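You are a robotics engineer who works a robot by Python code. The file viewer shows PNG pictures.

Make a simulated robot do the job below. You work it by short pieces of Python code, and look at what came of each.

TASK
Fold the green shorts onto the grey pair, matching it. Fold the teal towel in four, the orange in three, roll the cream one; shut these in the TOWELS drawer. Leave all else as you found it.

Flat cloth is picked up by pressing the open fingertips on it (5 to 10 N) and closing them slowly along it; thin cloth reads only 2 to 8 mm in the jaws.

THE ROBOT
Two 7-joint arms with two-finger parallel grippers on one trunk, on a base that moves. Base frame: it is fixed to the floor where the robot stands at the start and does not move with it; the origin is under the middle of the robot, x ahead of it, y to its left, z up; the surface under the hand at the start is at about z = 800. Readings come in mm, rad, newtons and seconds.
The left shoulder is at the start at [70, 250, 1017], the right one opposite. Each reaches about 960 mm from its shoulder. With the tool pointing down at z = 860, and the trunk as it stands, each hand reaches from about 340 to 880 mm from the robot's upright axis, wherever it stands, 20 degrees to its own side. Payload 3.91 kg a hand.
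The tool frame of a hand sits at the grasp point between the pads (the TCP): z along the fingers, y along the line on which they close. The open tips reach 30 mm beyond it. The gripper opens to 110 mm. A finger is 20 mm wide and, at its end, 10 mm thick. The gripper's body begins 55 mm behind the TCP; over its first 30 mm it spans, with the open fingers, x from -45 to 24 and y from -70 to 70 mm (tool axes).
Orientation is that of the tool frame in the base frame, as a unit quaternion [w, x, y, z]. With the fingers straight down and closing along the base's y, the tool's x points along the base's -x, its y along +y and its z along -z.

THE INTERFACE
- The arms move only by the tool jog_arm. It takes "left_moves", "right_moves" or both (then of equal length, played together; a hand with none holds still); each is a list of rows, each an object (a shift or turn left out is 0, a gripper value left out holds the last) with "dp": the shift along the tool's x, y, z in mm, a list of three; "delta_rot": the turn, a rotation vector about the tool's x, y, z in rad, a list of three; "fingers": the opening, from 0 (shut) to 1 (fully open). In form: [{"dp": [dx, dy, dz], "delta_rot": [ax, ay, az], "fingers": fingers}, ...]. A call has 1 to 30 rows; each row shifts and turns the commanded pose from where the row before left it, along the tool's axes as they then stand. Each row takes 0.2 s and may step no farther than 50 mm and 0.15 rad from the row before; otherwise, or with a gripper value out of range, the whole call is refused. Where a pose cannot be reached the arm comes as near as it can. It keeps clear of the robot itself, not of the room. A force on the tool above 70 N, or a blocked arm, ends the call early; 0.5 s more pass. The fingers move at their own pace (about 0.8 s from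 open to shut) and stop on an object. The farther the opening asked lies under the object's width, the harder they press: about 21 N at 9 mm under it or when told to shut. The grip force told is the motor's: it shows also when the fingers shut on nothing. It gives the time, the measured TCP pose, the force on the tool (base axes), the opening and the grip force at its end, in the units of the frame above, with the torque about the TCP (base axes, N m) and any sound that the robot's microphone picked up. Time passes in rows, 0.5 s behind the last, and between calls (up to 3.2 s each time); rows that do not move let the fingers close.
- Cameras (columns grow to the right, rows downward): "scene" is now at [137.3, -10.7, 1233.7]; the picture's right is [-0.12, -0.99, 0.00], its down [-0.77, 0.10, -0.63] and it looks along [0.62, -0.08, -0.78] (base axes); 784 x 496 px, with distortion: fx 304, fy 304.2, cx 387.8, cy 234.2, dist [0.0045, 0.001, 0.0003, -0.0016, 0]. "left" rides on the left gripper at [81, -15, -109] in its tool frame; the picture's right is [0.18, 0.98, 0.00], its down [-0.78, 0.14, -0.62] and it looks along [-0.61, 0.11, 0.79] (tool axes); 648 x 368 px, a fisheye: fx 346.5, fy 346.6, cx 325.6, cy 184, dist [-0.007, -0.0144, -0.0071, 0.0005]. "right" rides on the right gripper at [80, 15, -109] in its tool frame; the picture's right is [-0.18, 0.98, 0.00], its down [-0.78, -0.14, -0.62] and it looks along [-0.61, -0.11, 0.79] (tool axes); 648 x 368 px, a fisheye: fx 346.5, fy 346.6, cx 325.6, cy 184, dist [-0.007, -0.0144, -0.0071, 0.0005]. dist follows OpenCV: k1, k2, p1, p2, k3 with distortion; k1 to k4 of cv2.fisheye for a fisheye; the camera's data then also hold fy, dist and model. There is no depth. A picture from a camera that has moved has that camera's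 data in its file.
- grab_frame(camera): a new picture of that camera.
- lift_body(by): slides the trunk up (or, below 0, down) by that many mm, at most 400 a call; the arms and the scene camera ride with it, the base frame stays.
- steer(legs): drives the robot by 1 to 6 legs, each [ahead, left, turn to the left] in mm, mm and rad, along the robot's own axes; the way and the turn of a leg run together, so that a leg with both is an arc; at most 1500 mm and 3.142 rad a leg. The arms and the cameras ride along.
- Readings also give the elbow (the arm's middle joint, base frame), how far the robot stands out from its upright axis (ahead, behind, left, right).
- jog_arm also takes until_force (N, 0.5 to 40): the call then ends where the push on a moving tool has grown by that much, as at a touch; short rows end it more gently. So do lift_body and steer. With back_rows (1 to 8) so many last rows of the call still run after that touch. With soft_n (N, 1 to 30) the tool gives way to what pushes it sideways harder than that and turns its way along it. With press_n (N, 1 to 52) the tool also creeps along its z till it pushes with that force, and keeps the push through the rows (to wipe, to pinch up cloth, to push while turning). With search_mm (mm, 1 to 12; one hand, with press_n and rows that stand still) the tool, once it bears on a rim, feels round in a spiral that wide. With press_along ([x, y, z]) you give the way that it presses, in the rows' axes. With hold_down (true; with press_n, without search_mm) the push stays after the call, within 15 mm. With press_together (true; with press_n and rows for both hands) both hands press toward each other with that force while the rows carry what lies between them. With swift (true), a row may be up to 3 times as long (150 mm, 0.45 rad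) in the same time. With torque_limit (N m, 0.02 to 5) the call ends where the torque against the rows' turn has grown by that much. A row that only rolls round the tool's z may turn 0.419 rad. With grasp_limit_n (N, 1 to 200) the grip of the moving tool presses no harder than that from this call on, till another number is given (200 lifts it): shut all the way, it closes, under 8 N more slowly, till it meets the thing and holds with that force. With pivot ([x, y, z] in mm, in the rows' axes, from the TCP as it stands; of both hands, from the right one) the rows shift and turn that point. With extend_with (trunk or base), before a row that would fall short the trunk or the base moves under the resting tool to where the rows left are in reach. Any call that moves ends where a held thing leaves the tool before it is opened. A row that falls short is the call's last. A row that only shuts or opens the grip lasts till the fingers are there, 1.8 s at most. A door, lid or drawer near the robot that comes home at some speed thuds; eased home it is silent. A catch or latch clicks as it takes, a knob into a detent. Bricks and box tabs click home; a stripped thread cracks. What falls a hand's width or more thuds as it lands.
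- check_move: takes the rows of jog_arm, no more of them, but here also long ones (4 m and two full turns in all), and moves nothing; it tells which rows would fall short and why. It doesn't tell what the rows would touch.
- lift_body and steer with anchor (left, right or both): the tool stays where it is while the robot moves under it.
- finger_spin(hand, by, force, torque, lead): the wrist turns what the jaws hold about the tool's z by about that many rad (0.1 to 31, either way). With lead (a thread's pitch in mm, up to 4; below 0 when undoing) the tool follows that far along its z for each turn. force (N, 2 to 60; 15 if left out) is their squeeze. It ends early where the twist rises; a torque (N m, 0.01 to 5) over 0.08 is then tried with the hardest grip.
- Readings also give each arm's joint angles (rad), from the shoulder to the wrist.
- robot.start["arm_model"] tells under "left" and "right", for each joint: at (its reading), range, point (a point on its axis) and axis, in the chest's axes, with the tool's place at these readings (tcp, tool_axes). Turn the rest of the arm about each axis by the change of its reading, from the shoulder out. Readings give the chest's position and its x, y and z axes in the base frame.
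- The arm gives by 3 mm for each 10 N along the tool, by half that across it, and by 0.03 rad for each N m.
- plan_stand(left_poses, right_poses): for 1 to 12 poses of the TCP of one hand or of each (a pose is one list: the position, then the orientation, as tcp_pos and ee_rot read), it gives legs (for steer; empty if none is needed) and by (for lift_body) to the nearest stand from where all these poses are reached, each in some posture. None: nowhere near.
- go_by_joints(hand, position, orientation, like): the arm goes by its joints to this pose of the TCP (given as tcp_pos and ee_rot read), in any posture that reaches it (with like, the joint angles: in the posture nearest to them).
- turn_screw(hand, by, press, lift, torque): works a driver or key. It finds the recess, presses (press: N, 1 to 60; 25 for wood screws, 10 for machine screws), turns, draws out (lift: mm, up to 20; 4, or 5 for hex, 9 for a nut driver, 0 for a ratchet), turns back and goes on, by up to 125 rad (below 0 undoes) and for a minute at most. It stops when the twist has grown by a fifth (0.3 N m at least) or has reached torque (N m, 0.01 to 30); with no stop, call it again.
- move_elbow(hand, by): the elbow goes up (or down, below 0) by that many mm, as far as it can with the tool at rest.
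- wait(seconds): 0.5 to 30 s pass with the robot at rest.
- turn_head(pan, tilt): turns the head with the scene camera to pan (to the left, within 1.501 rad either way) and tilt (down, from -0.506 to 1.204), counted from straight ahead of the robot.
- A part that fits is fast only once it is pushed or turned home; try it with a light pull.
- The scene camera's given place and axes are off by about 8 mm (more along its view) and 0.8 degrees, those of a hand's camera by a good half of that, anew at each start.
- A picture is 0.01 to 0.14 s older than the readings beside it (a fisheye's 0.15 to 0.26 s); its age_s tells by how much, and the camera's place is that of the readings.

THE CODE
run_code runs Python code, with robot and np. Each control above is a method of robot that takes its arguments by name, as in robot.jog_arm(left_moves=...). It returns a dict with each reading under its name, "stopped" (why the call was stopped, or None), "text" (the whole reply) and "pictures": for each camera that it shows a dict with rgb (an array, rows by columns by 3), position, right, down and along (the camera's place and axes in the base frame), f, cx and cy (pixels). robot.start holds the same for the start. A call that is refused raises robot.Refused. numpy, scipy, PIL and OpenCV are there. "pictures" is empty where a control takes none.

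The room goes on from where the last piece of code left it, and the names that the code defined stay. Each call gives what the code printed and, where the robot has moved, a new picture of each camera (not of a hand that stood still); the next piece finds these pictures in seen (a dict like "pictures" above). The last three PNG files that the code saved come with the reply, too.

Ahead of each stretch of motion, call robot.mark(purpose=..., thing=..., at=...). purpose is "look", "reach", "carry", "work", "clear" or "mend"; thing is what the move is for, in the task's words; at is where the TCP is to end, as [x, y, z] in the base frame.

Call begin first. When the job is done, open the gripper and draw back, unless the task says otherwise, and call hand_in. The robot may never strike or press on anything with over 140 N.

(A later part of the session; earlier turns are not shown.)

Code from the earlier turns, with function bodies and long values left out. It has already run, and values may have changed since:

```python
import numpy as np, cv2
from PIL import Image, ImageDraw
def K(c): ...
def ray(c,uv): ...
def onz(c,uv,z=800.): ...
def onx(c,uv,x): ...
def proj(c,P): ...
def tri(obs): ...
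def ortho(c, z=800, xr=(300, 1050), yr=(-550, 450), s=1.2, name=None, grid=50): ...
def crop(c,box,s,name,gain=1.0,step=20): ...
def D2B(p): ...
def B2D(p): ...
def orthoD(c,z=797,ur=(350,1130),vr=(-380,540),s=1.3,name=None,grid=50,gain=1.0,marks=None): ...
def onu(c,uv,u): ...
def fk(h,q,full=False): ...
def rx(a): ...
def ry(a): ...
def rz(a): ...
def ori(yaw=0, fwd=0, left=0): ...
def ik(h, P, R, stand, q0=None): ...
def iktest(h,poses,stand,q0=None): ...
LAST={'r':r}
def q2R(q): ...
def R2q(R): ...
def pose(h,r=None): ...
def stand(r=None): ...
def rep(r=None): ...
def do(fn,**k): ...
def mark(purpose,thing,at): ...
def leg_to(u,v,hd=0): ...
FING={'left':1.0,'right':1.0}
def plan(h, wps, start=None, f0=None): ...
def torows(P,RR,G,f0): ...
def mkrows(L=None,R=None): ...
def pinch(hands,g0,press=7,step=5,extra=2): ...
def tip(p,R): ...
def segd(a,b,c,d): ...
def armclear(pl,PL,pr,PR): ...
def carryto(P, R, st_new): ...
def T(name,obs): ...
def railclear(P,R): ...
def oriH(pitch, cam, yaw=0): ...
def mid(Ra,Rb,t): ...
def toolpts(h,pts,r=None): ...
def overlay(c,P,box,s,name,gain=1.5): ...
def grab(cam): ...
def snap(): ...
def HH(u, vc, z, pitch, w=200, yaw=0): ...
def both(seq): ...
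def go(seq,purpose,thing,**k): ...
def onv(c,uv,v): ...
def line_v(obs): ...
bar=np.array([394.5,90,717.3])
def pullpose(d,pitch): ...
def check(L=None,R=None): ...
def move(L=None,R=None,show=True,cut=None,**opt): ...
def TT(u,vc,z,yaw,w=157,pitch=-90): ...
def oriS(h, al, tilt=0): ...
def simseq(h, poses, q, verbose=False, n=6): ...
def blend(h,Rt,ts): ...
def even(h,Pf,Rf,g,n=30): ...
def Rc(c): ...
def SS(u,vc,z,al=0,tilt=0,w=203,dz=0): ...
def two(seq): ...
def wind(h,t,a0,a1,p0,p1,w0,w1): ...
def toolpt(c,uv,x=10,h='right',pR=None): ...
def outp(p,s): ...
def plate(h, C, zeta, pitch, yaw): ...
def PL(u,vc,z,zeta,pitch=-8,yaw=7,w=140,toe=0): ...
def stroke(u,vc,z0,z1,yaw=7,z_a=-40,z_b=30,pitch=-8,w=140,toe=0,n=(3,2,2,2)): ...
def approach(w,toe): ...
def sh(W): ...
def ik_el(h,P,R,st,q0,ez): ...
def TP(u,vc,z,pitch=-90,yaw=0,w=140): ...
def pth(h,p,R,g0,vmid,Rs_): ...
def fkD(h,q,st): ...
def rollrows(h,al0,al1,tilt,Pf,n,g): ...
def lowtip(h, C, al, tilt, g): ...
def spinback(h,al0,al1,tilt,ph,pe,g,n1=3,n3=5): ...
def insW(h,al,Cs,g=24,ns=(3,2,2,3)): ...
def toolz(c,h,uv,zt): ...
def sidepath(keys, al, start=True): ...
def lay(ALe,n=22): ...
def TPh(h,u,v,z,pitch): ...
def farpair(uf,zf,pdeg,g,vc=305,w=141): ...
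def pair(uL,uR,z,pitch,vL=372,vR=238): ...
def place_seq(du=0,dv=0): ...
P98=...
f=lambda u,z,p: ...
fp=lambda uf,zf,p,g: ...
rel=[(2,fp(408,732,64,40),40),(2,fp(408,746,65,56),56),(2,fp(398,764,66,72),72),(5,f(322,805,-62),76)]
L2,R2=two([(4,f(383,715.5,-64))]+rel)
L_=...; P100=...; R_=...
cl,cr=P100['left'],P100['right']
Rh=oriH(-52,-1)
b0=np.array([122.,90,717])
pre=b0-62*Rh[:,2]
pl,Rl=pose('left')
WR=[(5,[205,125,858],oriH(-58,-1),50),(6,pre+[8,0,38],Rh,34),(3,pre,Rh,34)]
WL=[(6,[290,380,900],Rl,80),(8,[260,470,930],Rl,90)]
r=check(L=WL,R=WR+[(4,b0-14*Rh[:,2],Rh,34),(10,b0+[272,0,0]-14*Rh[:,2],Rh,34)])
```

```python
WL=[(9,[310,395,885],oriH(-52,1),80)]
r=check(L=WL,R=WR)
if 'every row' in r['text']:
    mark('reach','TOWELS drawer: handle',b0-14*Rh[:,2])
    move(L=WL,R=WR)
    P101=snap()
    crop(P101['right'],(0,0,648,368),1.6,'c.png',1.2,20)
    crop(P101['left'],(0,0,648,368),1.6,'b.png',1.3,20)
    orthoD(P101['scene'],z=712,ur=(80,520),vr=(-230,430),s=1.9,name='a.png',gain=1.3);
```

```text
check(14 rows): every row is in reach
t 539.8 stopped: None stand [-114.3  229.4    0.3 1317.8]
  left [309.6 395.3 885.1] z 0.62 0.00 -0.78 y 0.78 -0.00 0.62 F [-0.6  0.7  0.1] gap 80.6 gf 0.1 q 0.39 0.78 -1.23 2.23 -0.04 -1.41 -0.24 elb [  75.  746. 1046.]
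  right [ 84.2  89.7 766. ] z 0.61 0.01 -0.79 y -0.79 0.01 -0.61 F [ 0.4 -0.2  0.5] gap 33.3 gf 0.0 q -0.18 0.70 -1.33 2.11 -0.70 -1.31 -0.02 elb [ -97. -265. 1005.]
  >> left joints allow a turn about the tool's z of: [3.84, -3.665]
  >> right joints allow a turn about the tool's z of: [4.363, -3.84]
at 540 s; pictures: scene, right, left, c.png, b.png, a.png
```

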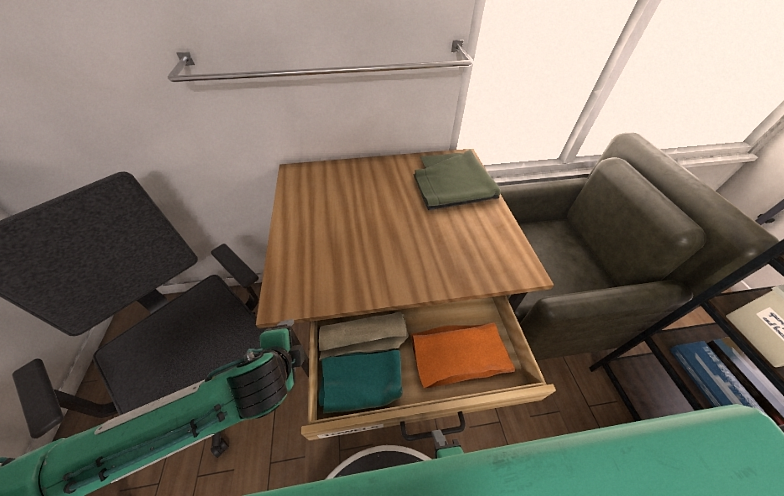

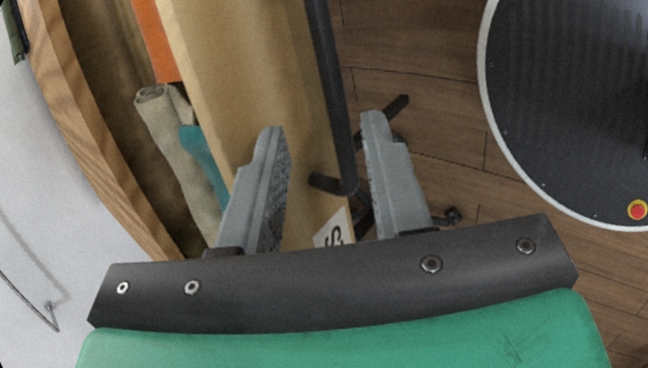

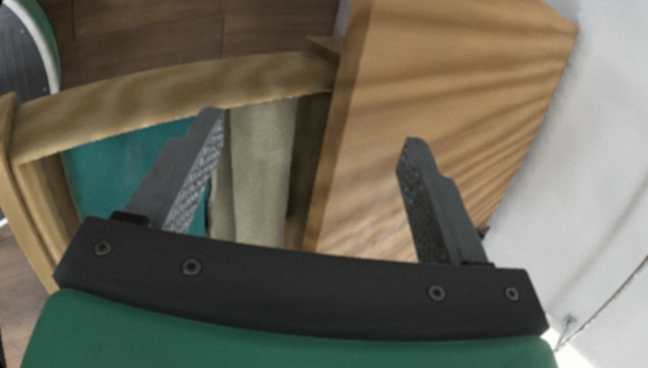

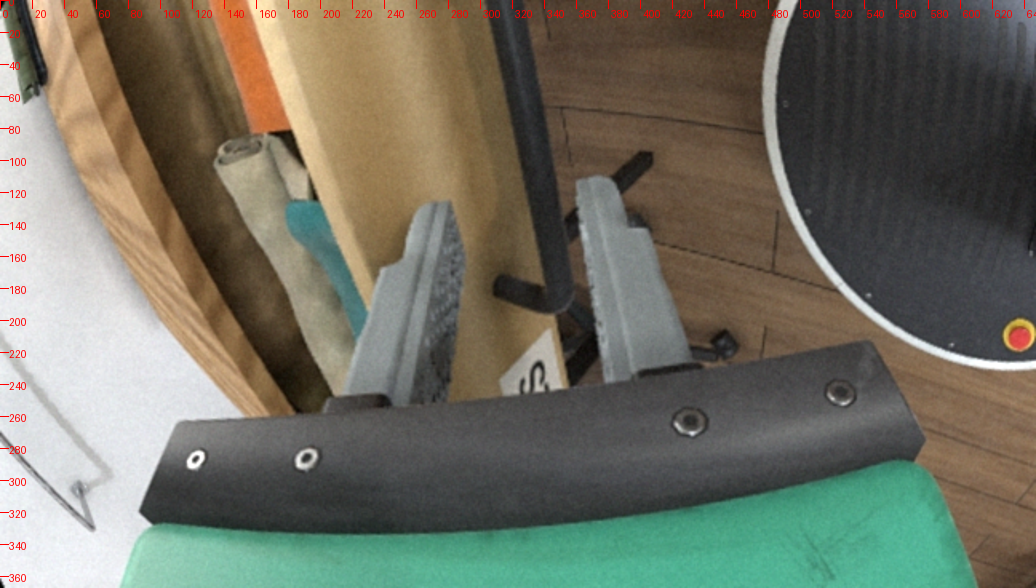

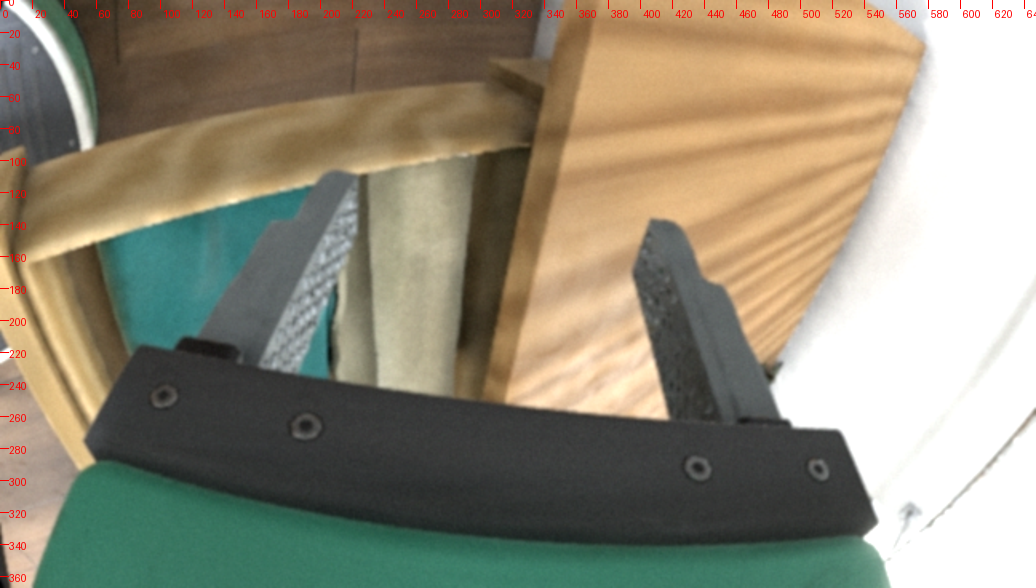

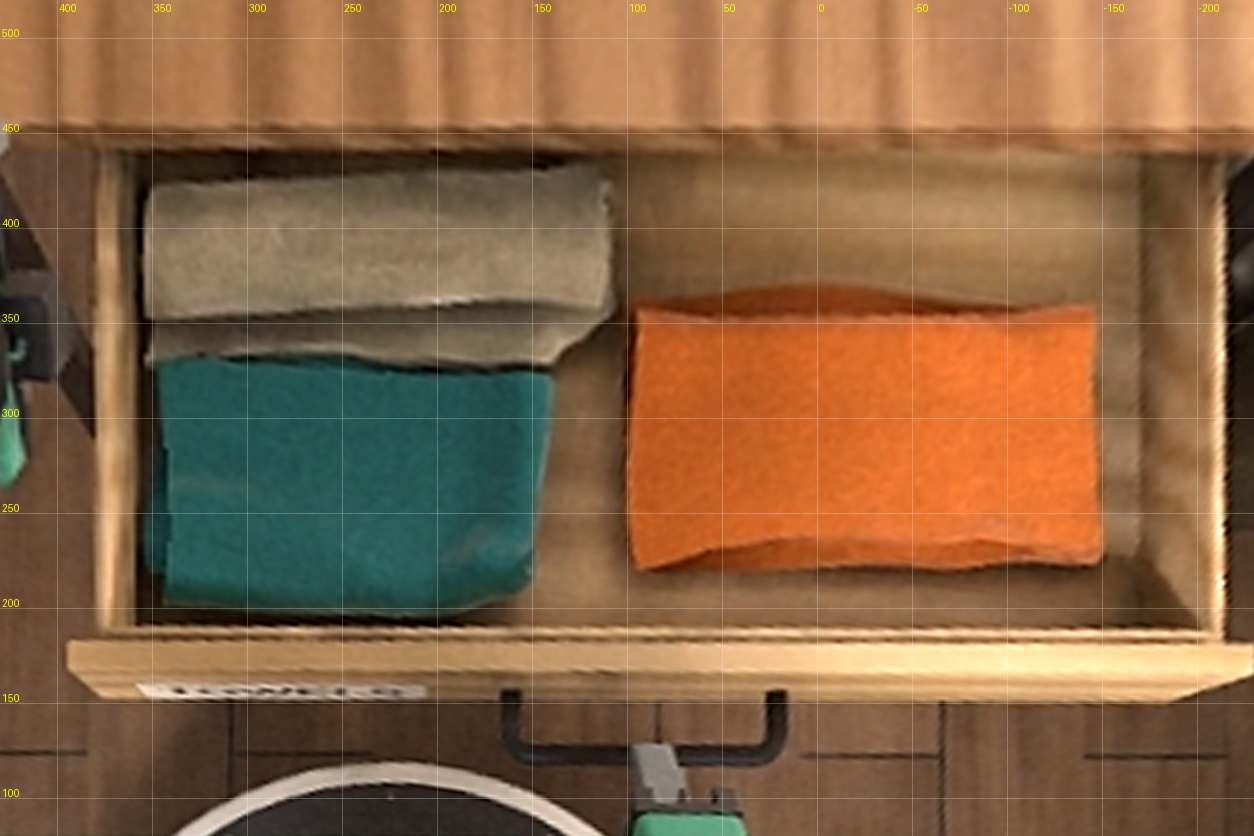

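```python
cr=P101['right']
print('bar',B2D(onz(cr,[(318,10),(330,80),(341,140),(350,185)],717.3)).round(1).tolist())
print('bar in tool',toolz(cr,'right',[(318,10),(330,80),(341,140)],62).round(1).tolist())
print('post',onv(cr,[(310,178),(348,186)],157).round(1).tolist())
print('roll end',onv(cr,[(134,97),(168,88),(150,103),(150,85)],112).round().tolist())
crop(cr,(110,60,230,160),9,'c.png',1.4,10)
crop(P101['scene'],(400,130,520,220),9,'a.png',1.2,10)
```

```text
bar [[115.0, 35.4, 717.3], [116.2, 72.4, 717.3], [116.5, 108.9, 717.3], [115.9, 141.3, 717.3]]
bar in tool [[53.9, 5.0, 62.0], [16.2, 4.3, 62.0], [-20.9, 4.3, 62.0]]
post [[160.4, 157.0, 708.3], [129.5, 157.0, 703.9]]
roll end [[441.0, 112.0, 716.0], [391.0, 112.0, 687.0], [374.0, 112.0, 721.0], [454.0, 112.0, 684.0]]
at 540 s; pictures: c.png, a.png
```

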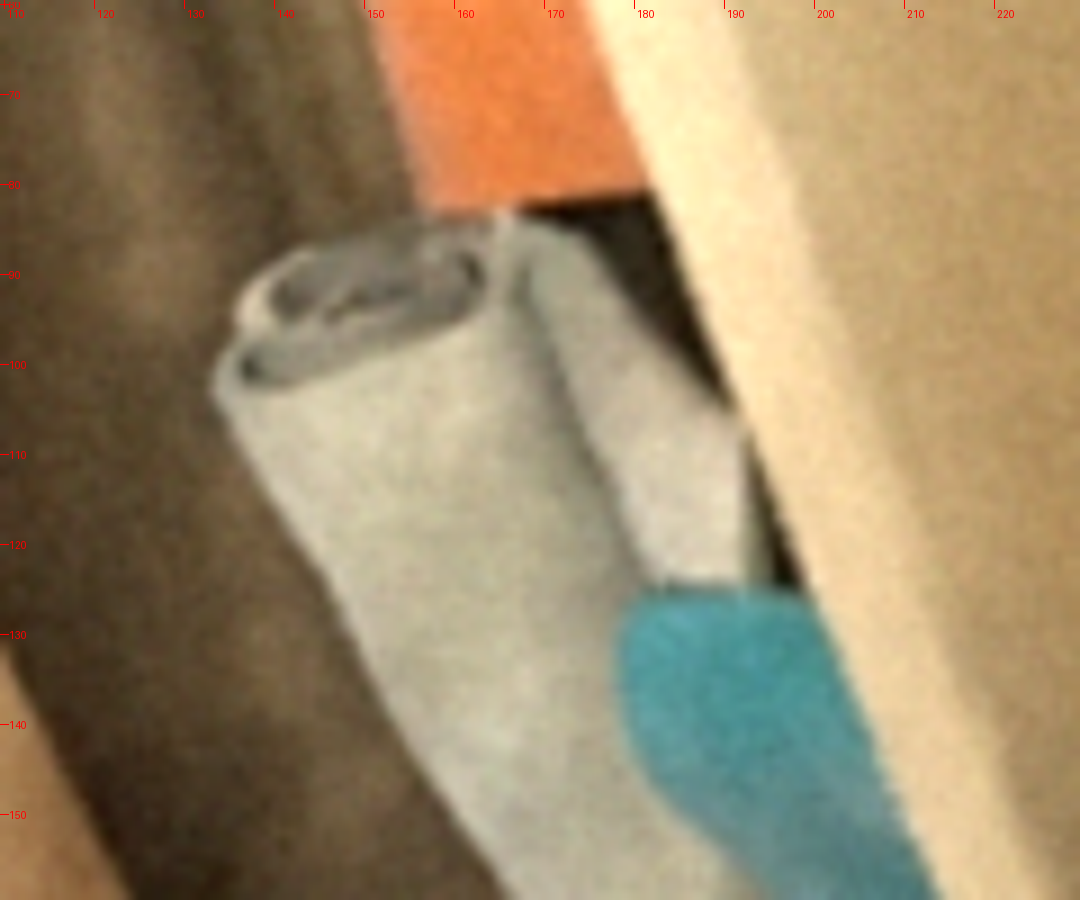

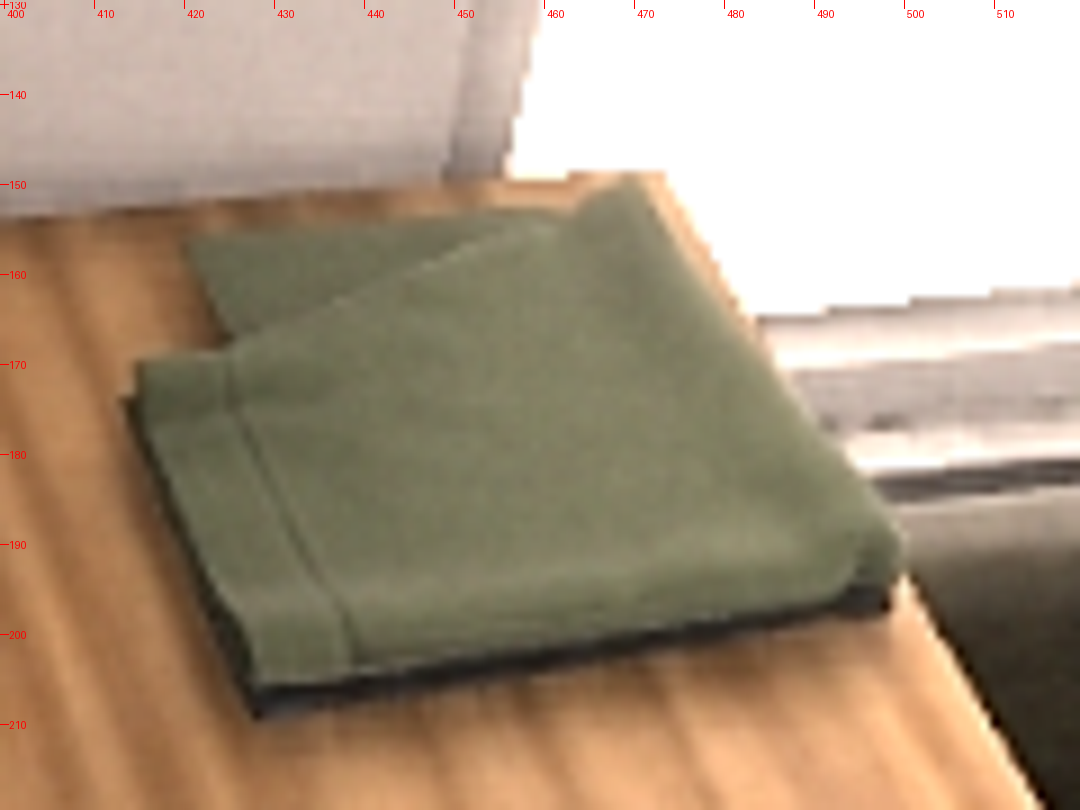

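```python
crop(P101['right'],(280,0,400,220),5,'c.png',1.6,10)
crop(P98['left'],(0,140,120,320),6,'b.png',1.6,10)
crop(P101['scene'],(385,400,480,450),11,'a.png',1.3,10)
def plane_uz(c,pts):
    d=B2D(ray(c,pts));o=B2D(c['position']);return o[[0,2]],d[:,[0,2]]/np.linalg.norm(d[:,[0,2]],axis=1)[:,None]
def cross(c1,p1,c2,p2):
    o1,d1=plane_uz(c1,p1);o2,d2=plane_uz(c2,p2);d1=d1.mean(0);d2=d2.mean(0)
    t=np.linalg.solve(np.c_[d1,-d2],o2-o1);return o1+t[0]*d1
print(cross(P101['right'],[(318,10),(330,80),(341,140)],P98['left'],[(77,175),(55,215),(38,255)]))
print(cross(P101['right'],[(318,10),(330,80),(341,140)],P101['scene'],[(415,436.5),(452,431)]))
```

```text
[ 74.2 765.4]
[121.8 710.5]
at 540 s; pictures: c.png, b.png, a.png
```

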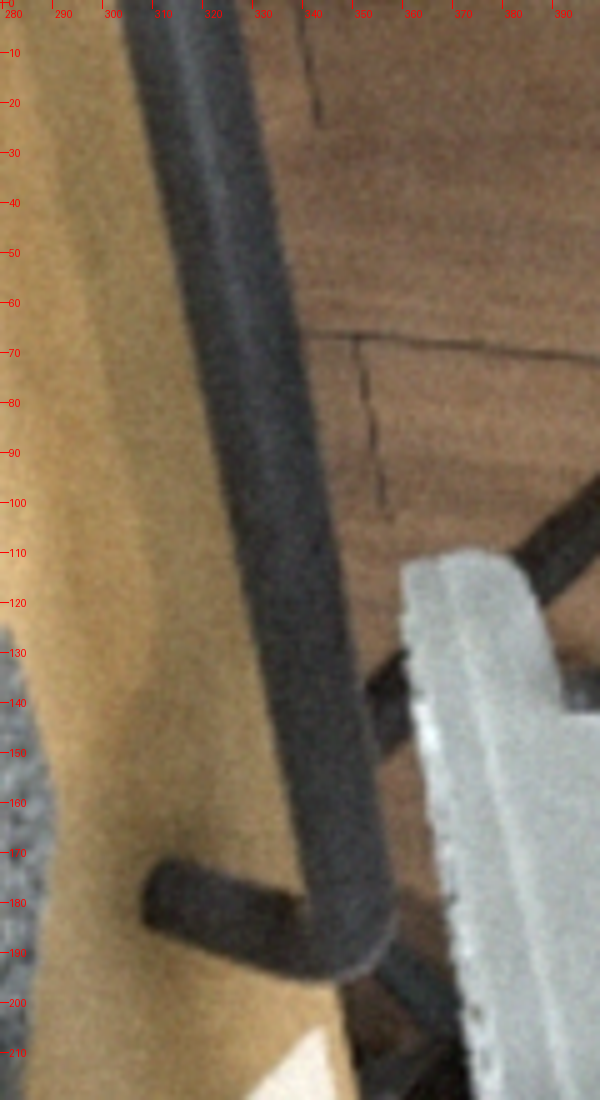

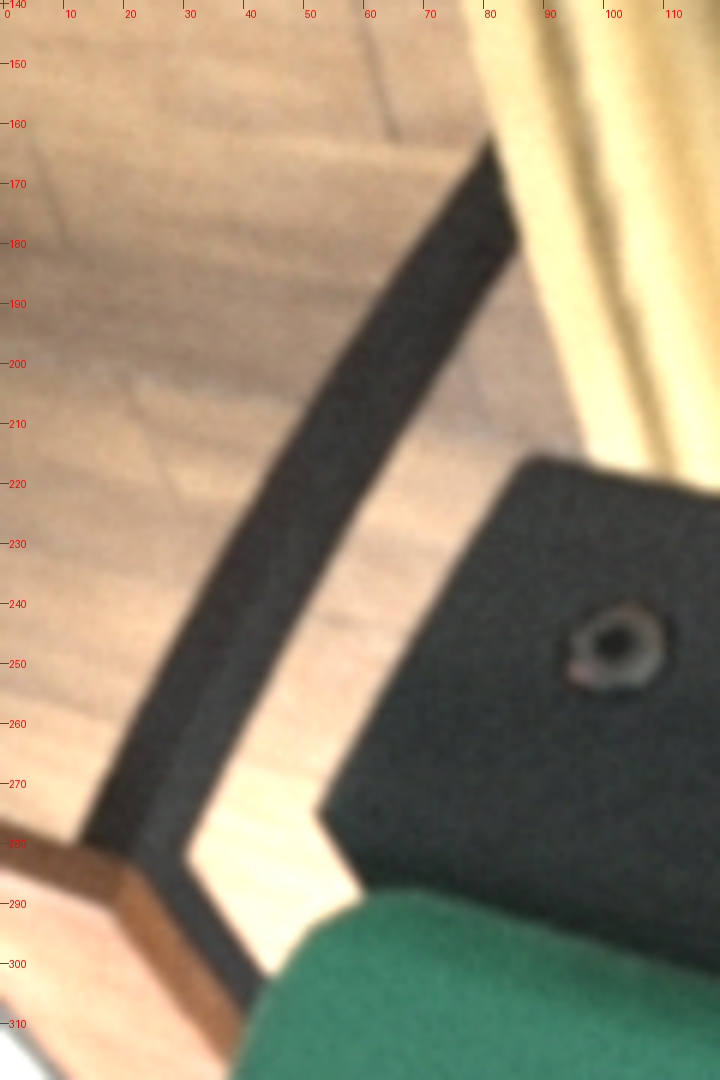

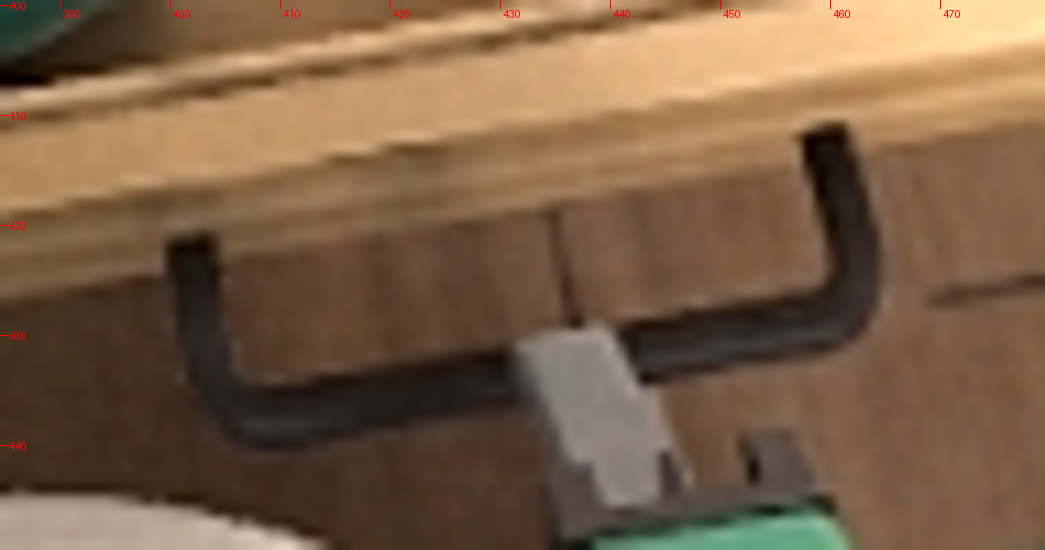

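```python
Rh=oriH(-42,-1);b0=np.array([120.5,90,712.5]);g0=b0-12*Rh[:,2]
WR=[(3,b0-40*oriH(-46,-1)[:,2],oriH(-46,-1),34),(4,g0,Rh,32)]
r=check(R=WR+[(12,g0+[280,0,0],Rh,None)])
if 'every row' in r['text']:
    r=move(R=WR)
    if not r['stopped']:
        r=do('jog_arm',right_moves=[{'fingers':0.0}],grasp_limit_n=10);FING['right']=0.;rep(r)
    P102=snap();crop(P102['right'],(0,0,648,368),1.6,'c.png',1.3,20)
```

```text
check(19 rows): every row is in reach
t 541.6 stopped: None stand [-114.3  229.4    0.3 1317.8]
  left [309.7 395.3 885.1] z 0.62 0.00 -0.78 y 0.78 -0.00 0.62 F [-0.6  0.8  0.2] gap 80.6 gf 0.1 q 0.39 0.78 -1.23 2.23 -0.04 -1.41 -0.24 elb [  75.  746. 1046.]
  right [111.4  90.  721.1] z 0.74 -0.00 -0.67 y -0.67 -0.01 -0.74 F [ 0.6 -0.2  0.5] gap 33.3 gf 0.2 q -0.17 0.64 -1.33 1.89 -0.92 -1.22 0.13 elb [ -94. -246.  990.]
  >> right joints allow a turn about the tool's z of: [4.189, -3.84]
t 543.4 stopped: None stand [-114.3  229.4    0.3 1316.4]
  left [309.9 395.4 885. ] z 0.62 0.00 -0.78 y 0.78 0.00 0.62 F [-0.5  0.7  0. ] gap 80.6 gf 0.0 q 0.39 0.78 -1.23 2.23 -0.03 -1.41 -0.24 elb [  75.  746. 1045.]
  right [112.4  90.7 723.4] z 0.75 -0.01 -0.66 y -0.66 -0.01 -0.75 F [1.2 0.  8.2] gap 12.0 gf 10.5 q -0.15 0.64 -1.34 1.90 -0.92 -1.23 0.13 elb [ -91. -247.  988.]
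  >> right joints allow a turn about the tool's z of: [4.189, -3.84]
at 543 s; pictures: scene, right, c.png
```

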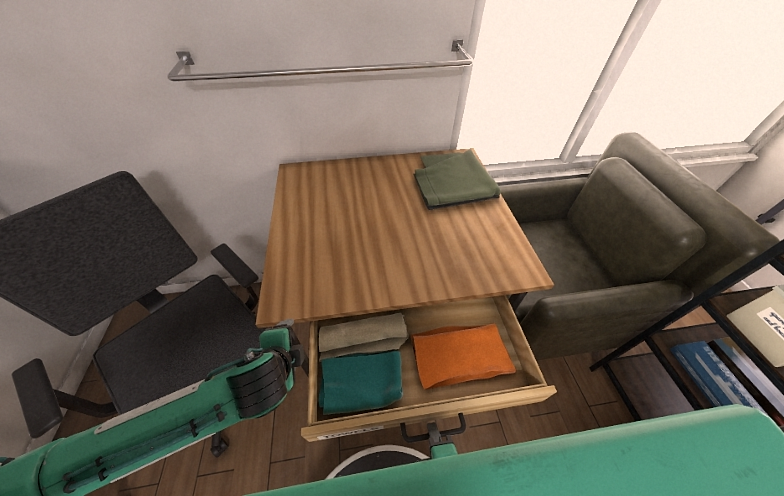

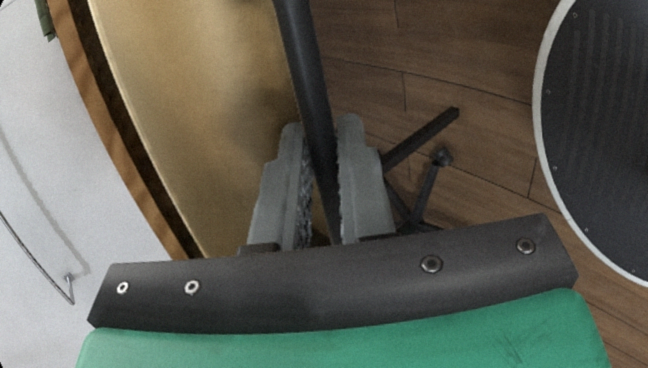

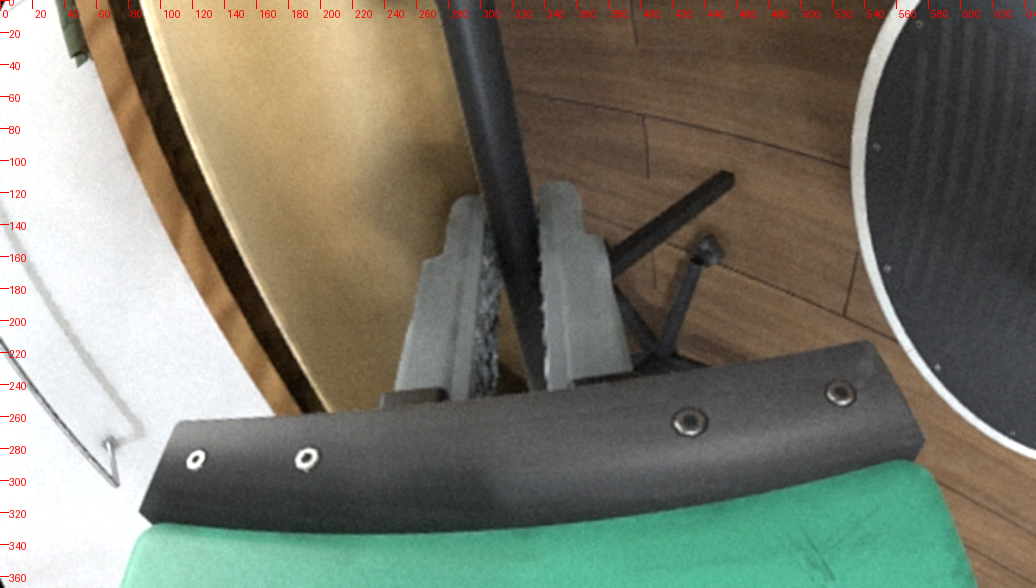

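```python
p,R=pose('right')
mark('work','TOWELS drawer: push it shut',p+[275,0,0])
n=17;s_=np.r_[0,np.cumsum(np.r_[3,7,12,16,[20]*9,17,12,8,5])];s_=s_/s_[-1]*250
P=np.array([p+[x,0,3*min(1,k/2)] for k,x in enumerate(s_)])
r=move(R=(P,np.array([R]*len(P)),np.zeros(len(P))))
if not r['stopped'] and abs(B2D(r['right_ft_force'])[0])<8:
    p,R=pose('right')
    P=np.array([p+[x,0,0] for x in np.arange(0,42,3.)])
    r=move(R=(P,np.array([R]*len(P)),np.zeros(len(P))),until_force=7)
P103=snap()
crop(P103['right'],(0,0,648,368),1.6,'c.png',1.3,20)
crop(P103['left'],(0,0,648,368),1.6,'b.png',1.3,20)
```

```text
t 547.2 stopped: None stand [-114.3  229.4    0.3 1317.7]
  left [309.6 395.4 885.1] z 0.62 0.00 -0.78 y 0.78 -0.00 0.62 F [-0.5  1.   0.2] gap 80.6 gf 0.1 q 0.39 0.78 -1.23 2.23 -0.04 -1.41 -0.24 elb [  75.  747. 1046.]
  right [360.9  90.  722.9] z 0.75 -0.00 -0.67 y -0.67 -0.01 -0.75 F [-1.6 -2.1  6.3] gap 11.8 gf 10.2 q 0.23 0.54 -1.19 1.67 -0.46 -1.01 -0.10 elb [  45. -212.  977.]
  >> right joints allow a turn about the tool's z of: [3.142, -3.84]
t 550.3 stopped: stopped in row 13 (right hand): the force on the tool changed by as much as was asked; the commanded pose now lies on the row's line, as far along as the tool got stand [-114.2  229.6    0.3 1317.7]
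  left [309.8 395.5 885.2] z 0.62 0.00 -0.78 y 0.78 0.00 0.62 F [-0.8  0.7  0.1] gap 80.6 gf 0.0 q 0.39 0.78 -1.23 2.23 -0.04 -1.41 -0.24 elb [  75.  747. 1046.]
  right [392.   90.2 722. ] z 0.74 -0.00 -0.67 y -0.67 -0.01 -0.74 F [-0.4  0.4  0.4] gap 11.8 gf 10.0 q 0.28 0.52 -1.17 1.61 -0.41 -0.98 -0.14 elb [  62. -204.  977.]
  >> right joints allow a turn about the tool's z of: [2.967, -3.84]
  >> heard: thud
  >> stopped in row 13 (right hand): the force on the tool changed by as much as was asked; the commanded pose now lies on the row's line, as far along as the tool got
at 550 s; pictures: scene, right, c.png, b.png
```

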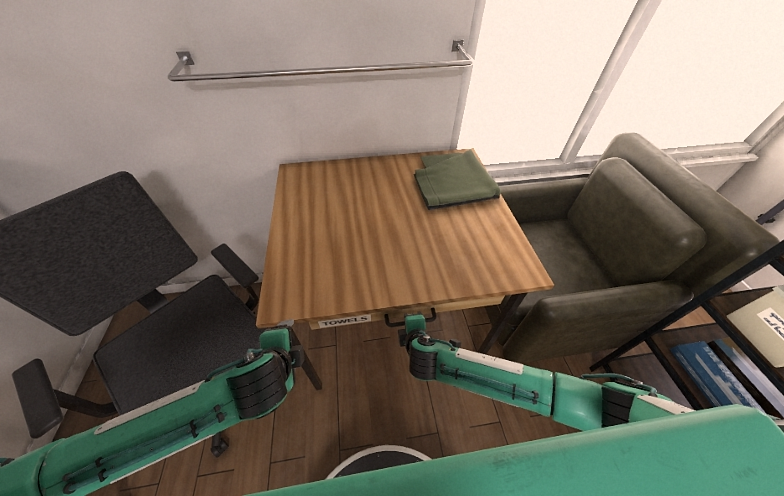

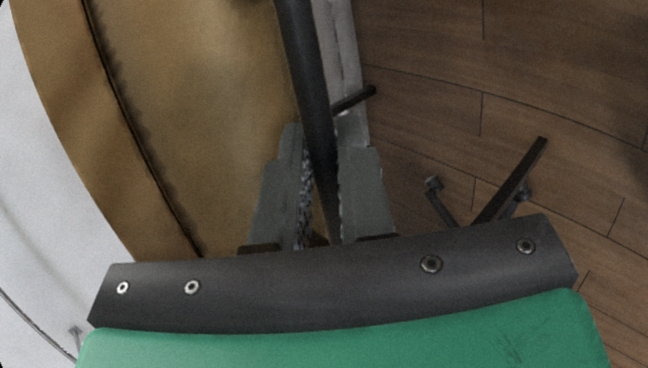

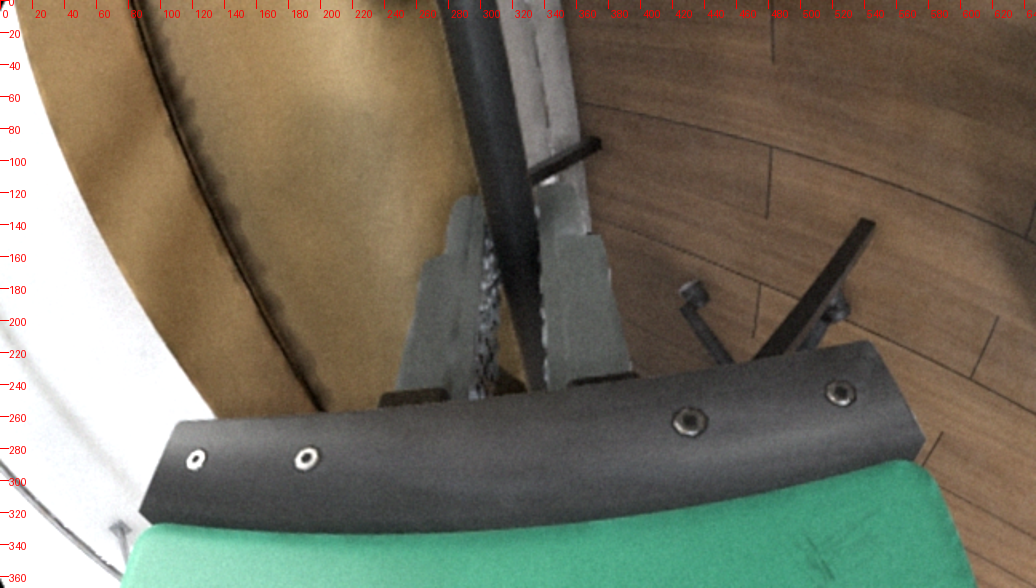

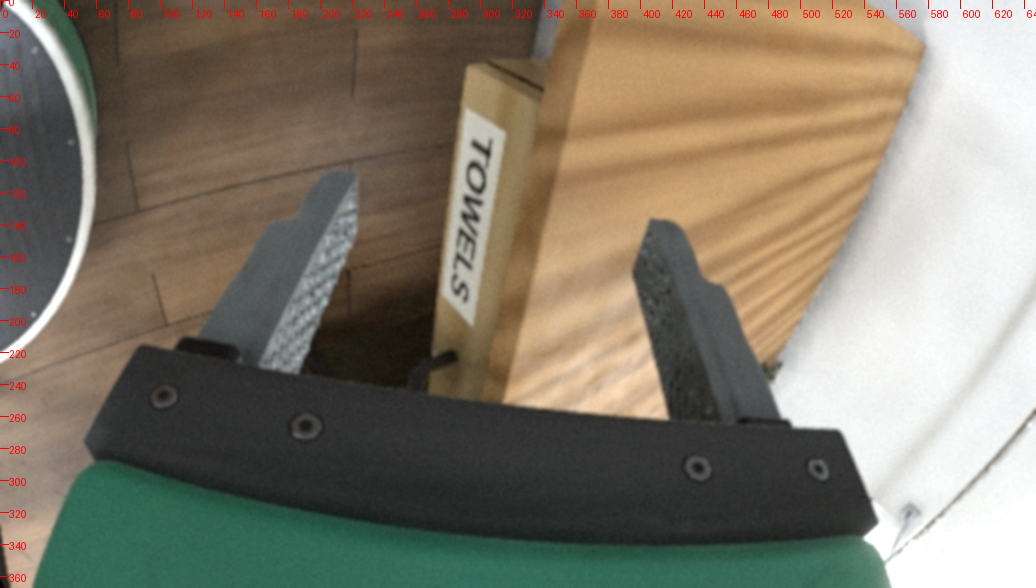

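```python
p,R=pose('right');FING['right']=12/110
WR=[(2,p,R,26),(4,p-45*R[:,2],R,34),(8,[270,70,850],R,80)]
r=check(R=WR)
if 'every row' in r['text']:
    mark('clear','TOWELS drawer: handle',WR[-1][1])
    move(R=WR,grasp_limit_n=200)
    P104=snap()
    crop(P104['right'],(0,0,648,368),1.6,'c.png',1.3,20)
    crop(P104['left'],(220,0,420,260),4,'b.png',1.5,20)
    Image.fromarray(P104['scene']['rgb']).resize((1568,992),Image.BICUBIC).save('a.png')
    d=np.abs(P104['left']['rgb'].astype(float)-P103['left']['rgb'].astype(float))[40:240,260:340].mean();print('left view change at the drawer front',round(d,1))
```

```text
check(14 rows): every row is in reach
t 553.7 stopped: None stand [-114.3  229.4    0.3 1317.7]
  left [309.6 395.2 885.2] z 0.62 0.00 -0.78 y 0.78 -0.00 0.62 F [-0.7  0.7  0.3] gap 80.6 gf 0.0 q 0.39 0.78 -1.23 2.23 -0.04 -1.41 -0.24 elb [  75.  747. 1046.]
  right [269.1  69.9 850.4] z 0.74 -0.00 -0.67 y -0.67 -0.01 -0.74 F [ 0.5 -0.1  0.2] gap 80.1 gf 0.1 q 0.12 0.74 -1.18 2.19 -0.44 -1.30 -0.20 elb [   1. -277. 1012.]
  >> right joints allow a turn about the tool's z of: [3.491, -3.84]
left view change at the drawer front 16.9
at 554 s; pictures: scene, right, c.png, b.png, a.png
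```

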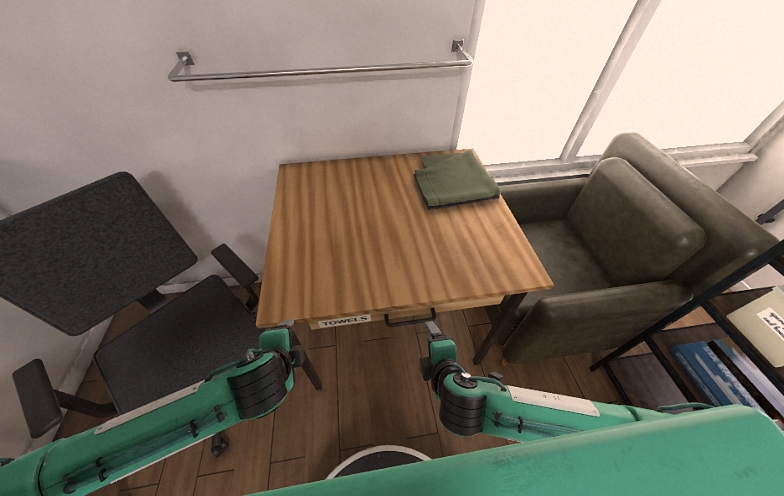

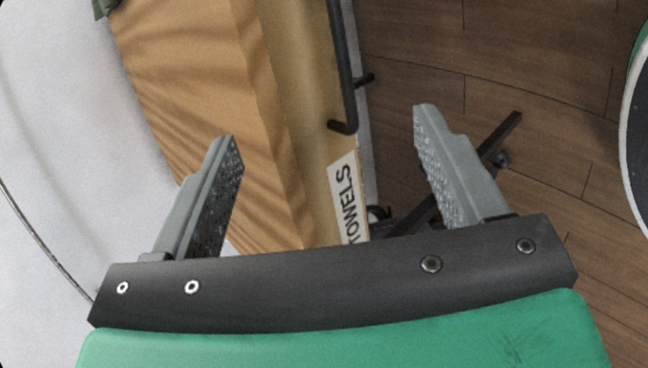

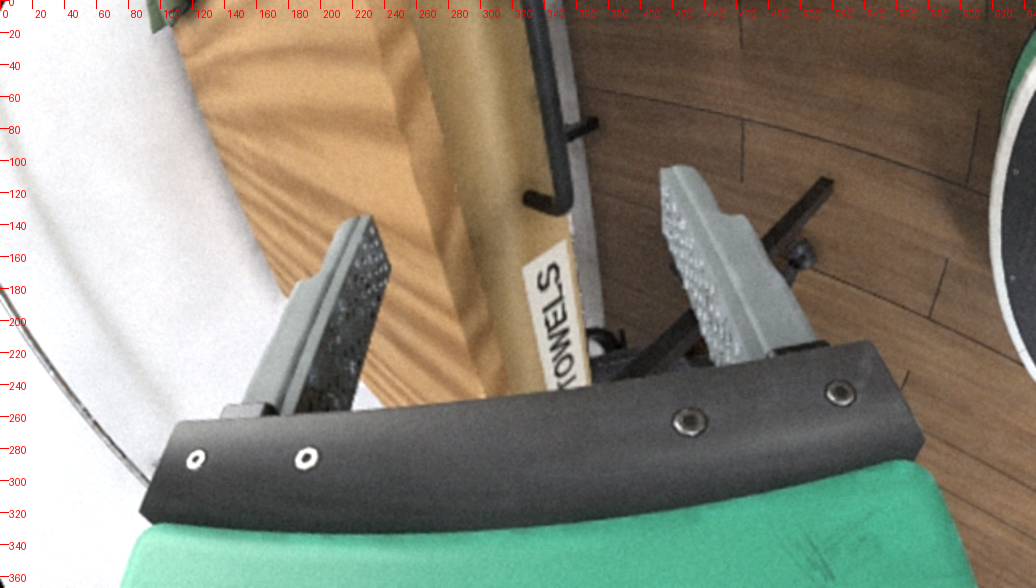

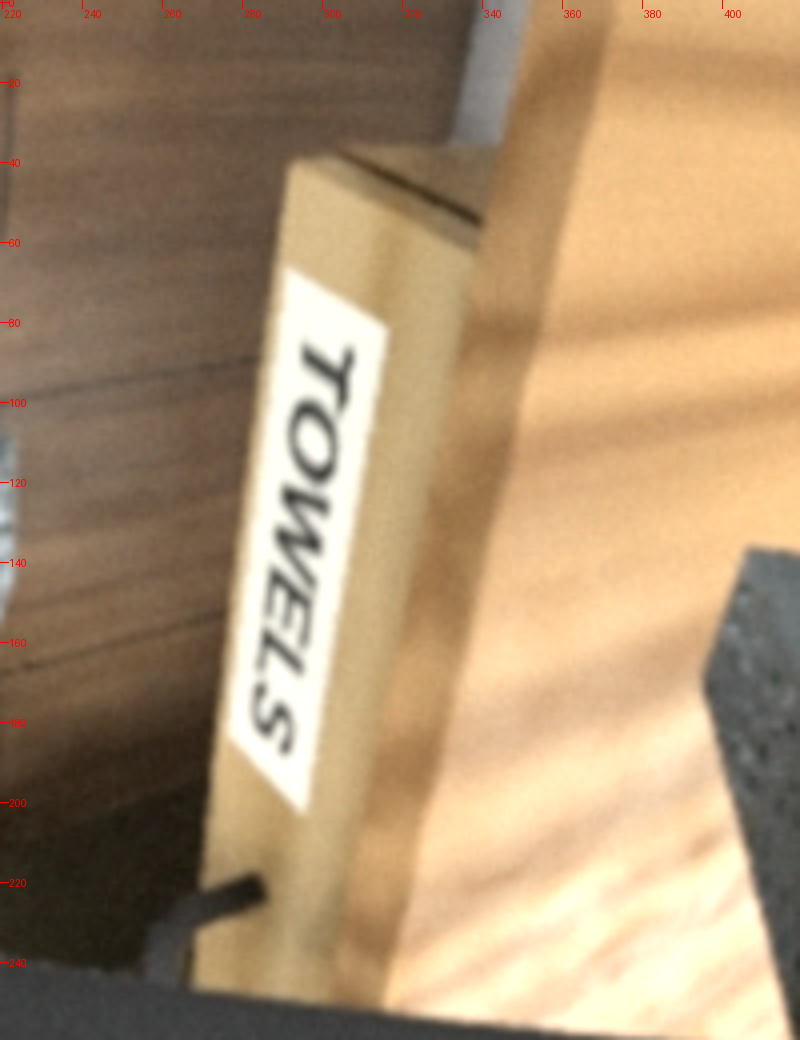

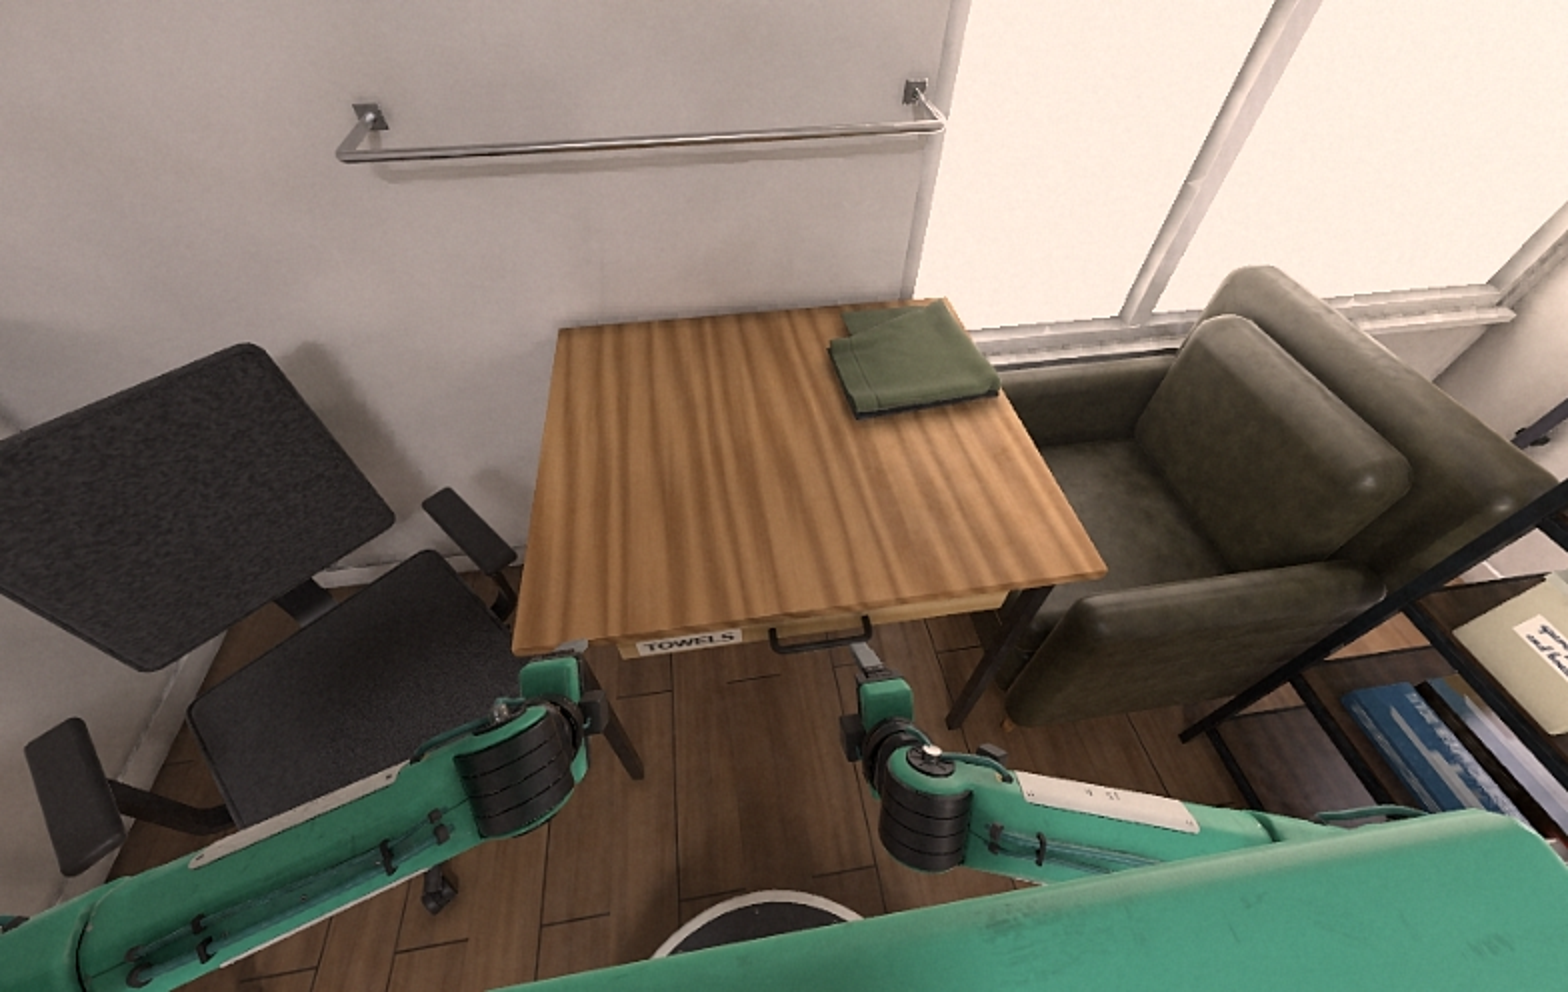

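Request:
hand_in()

```text
Handed in.
```

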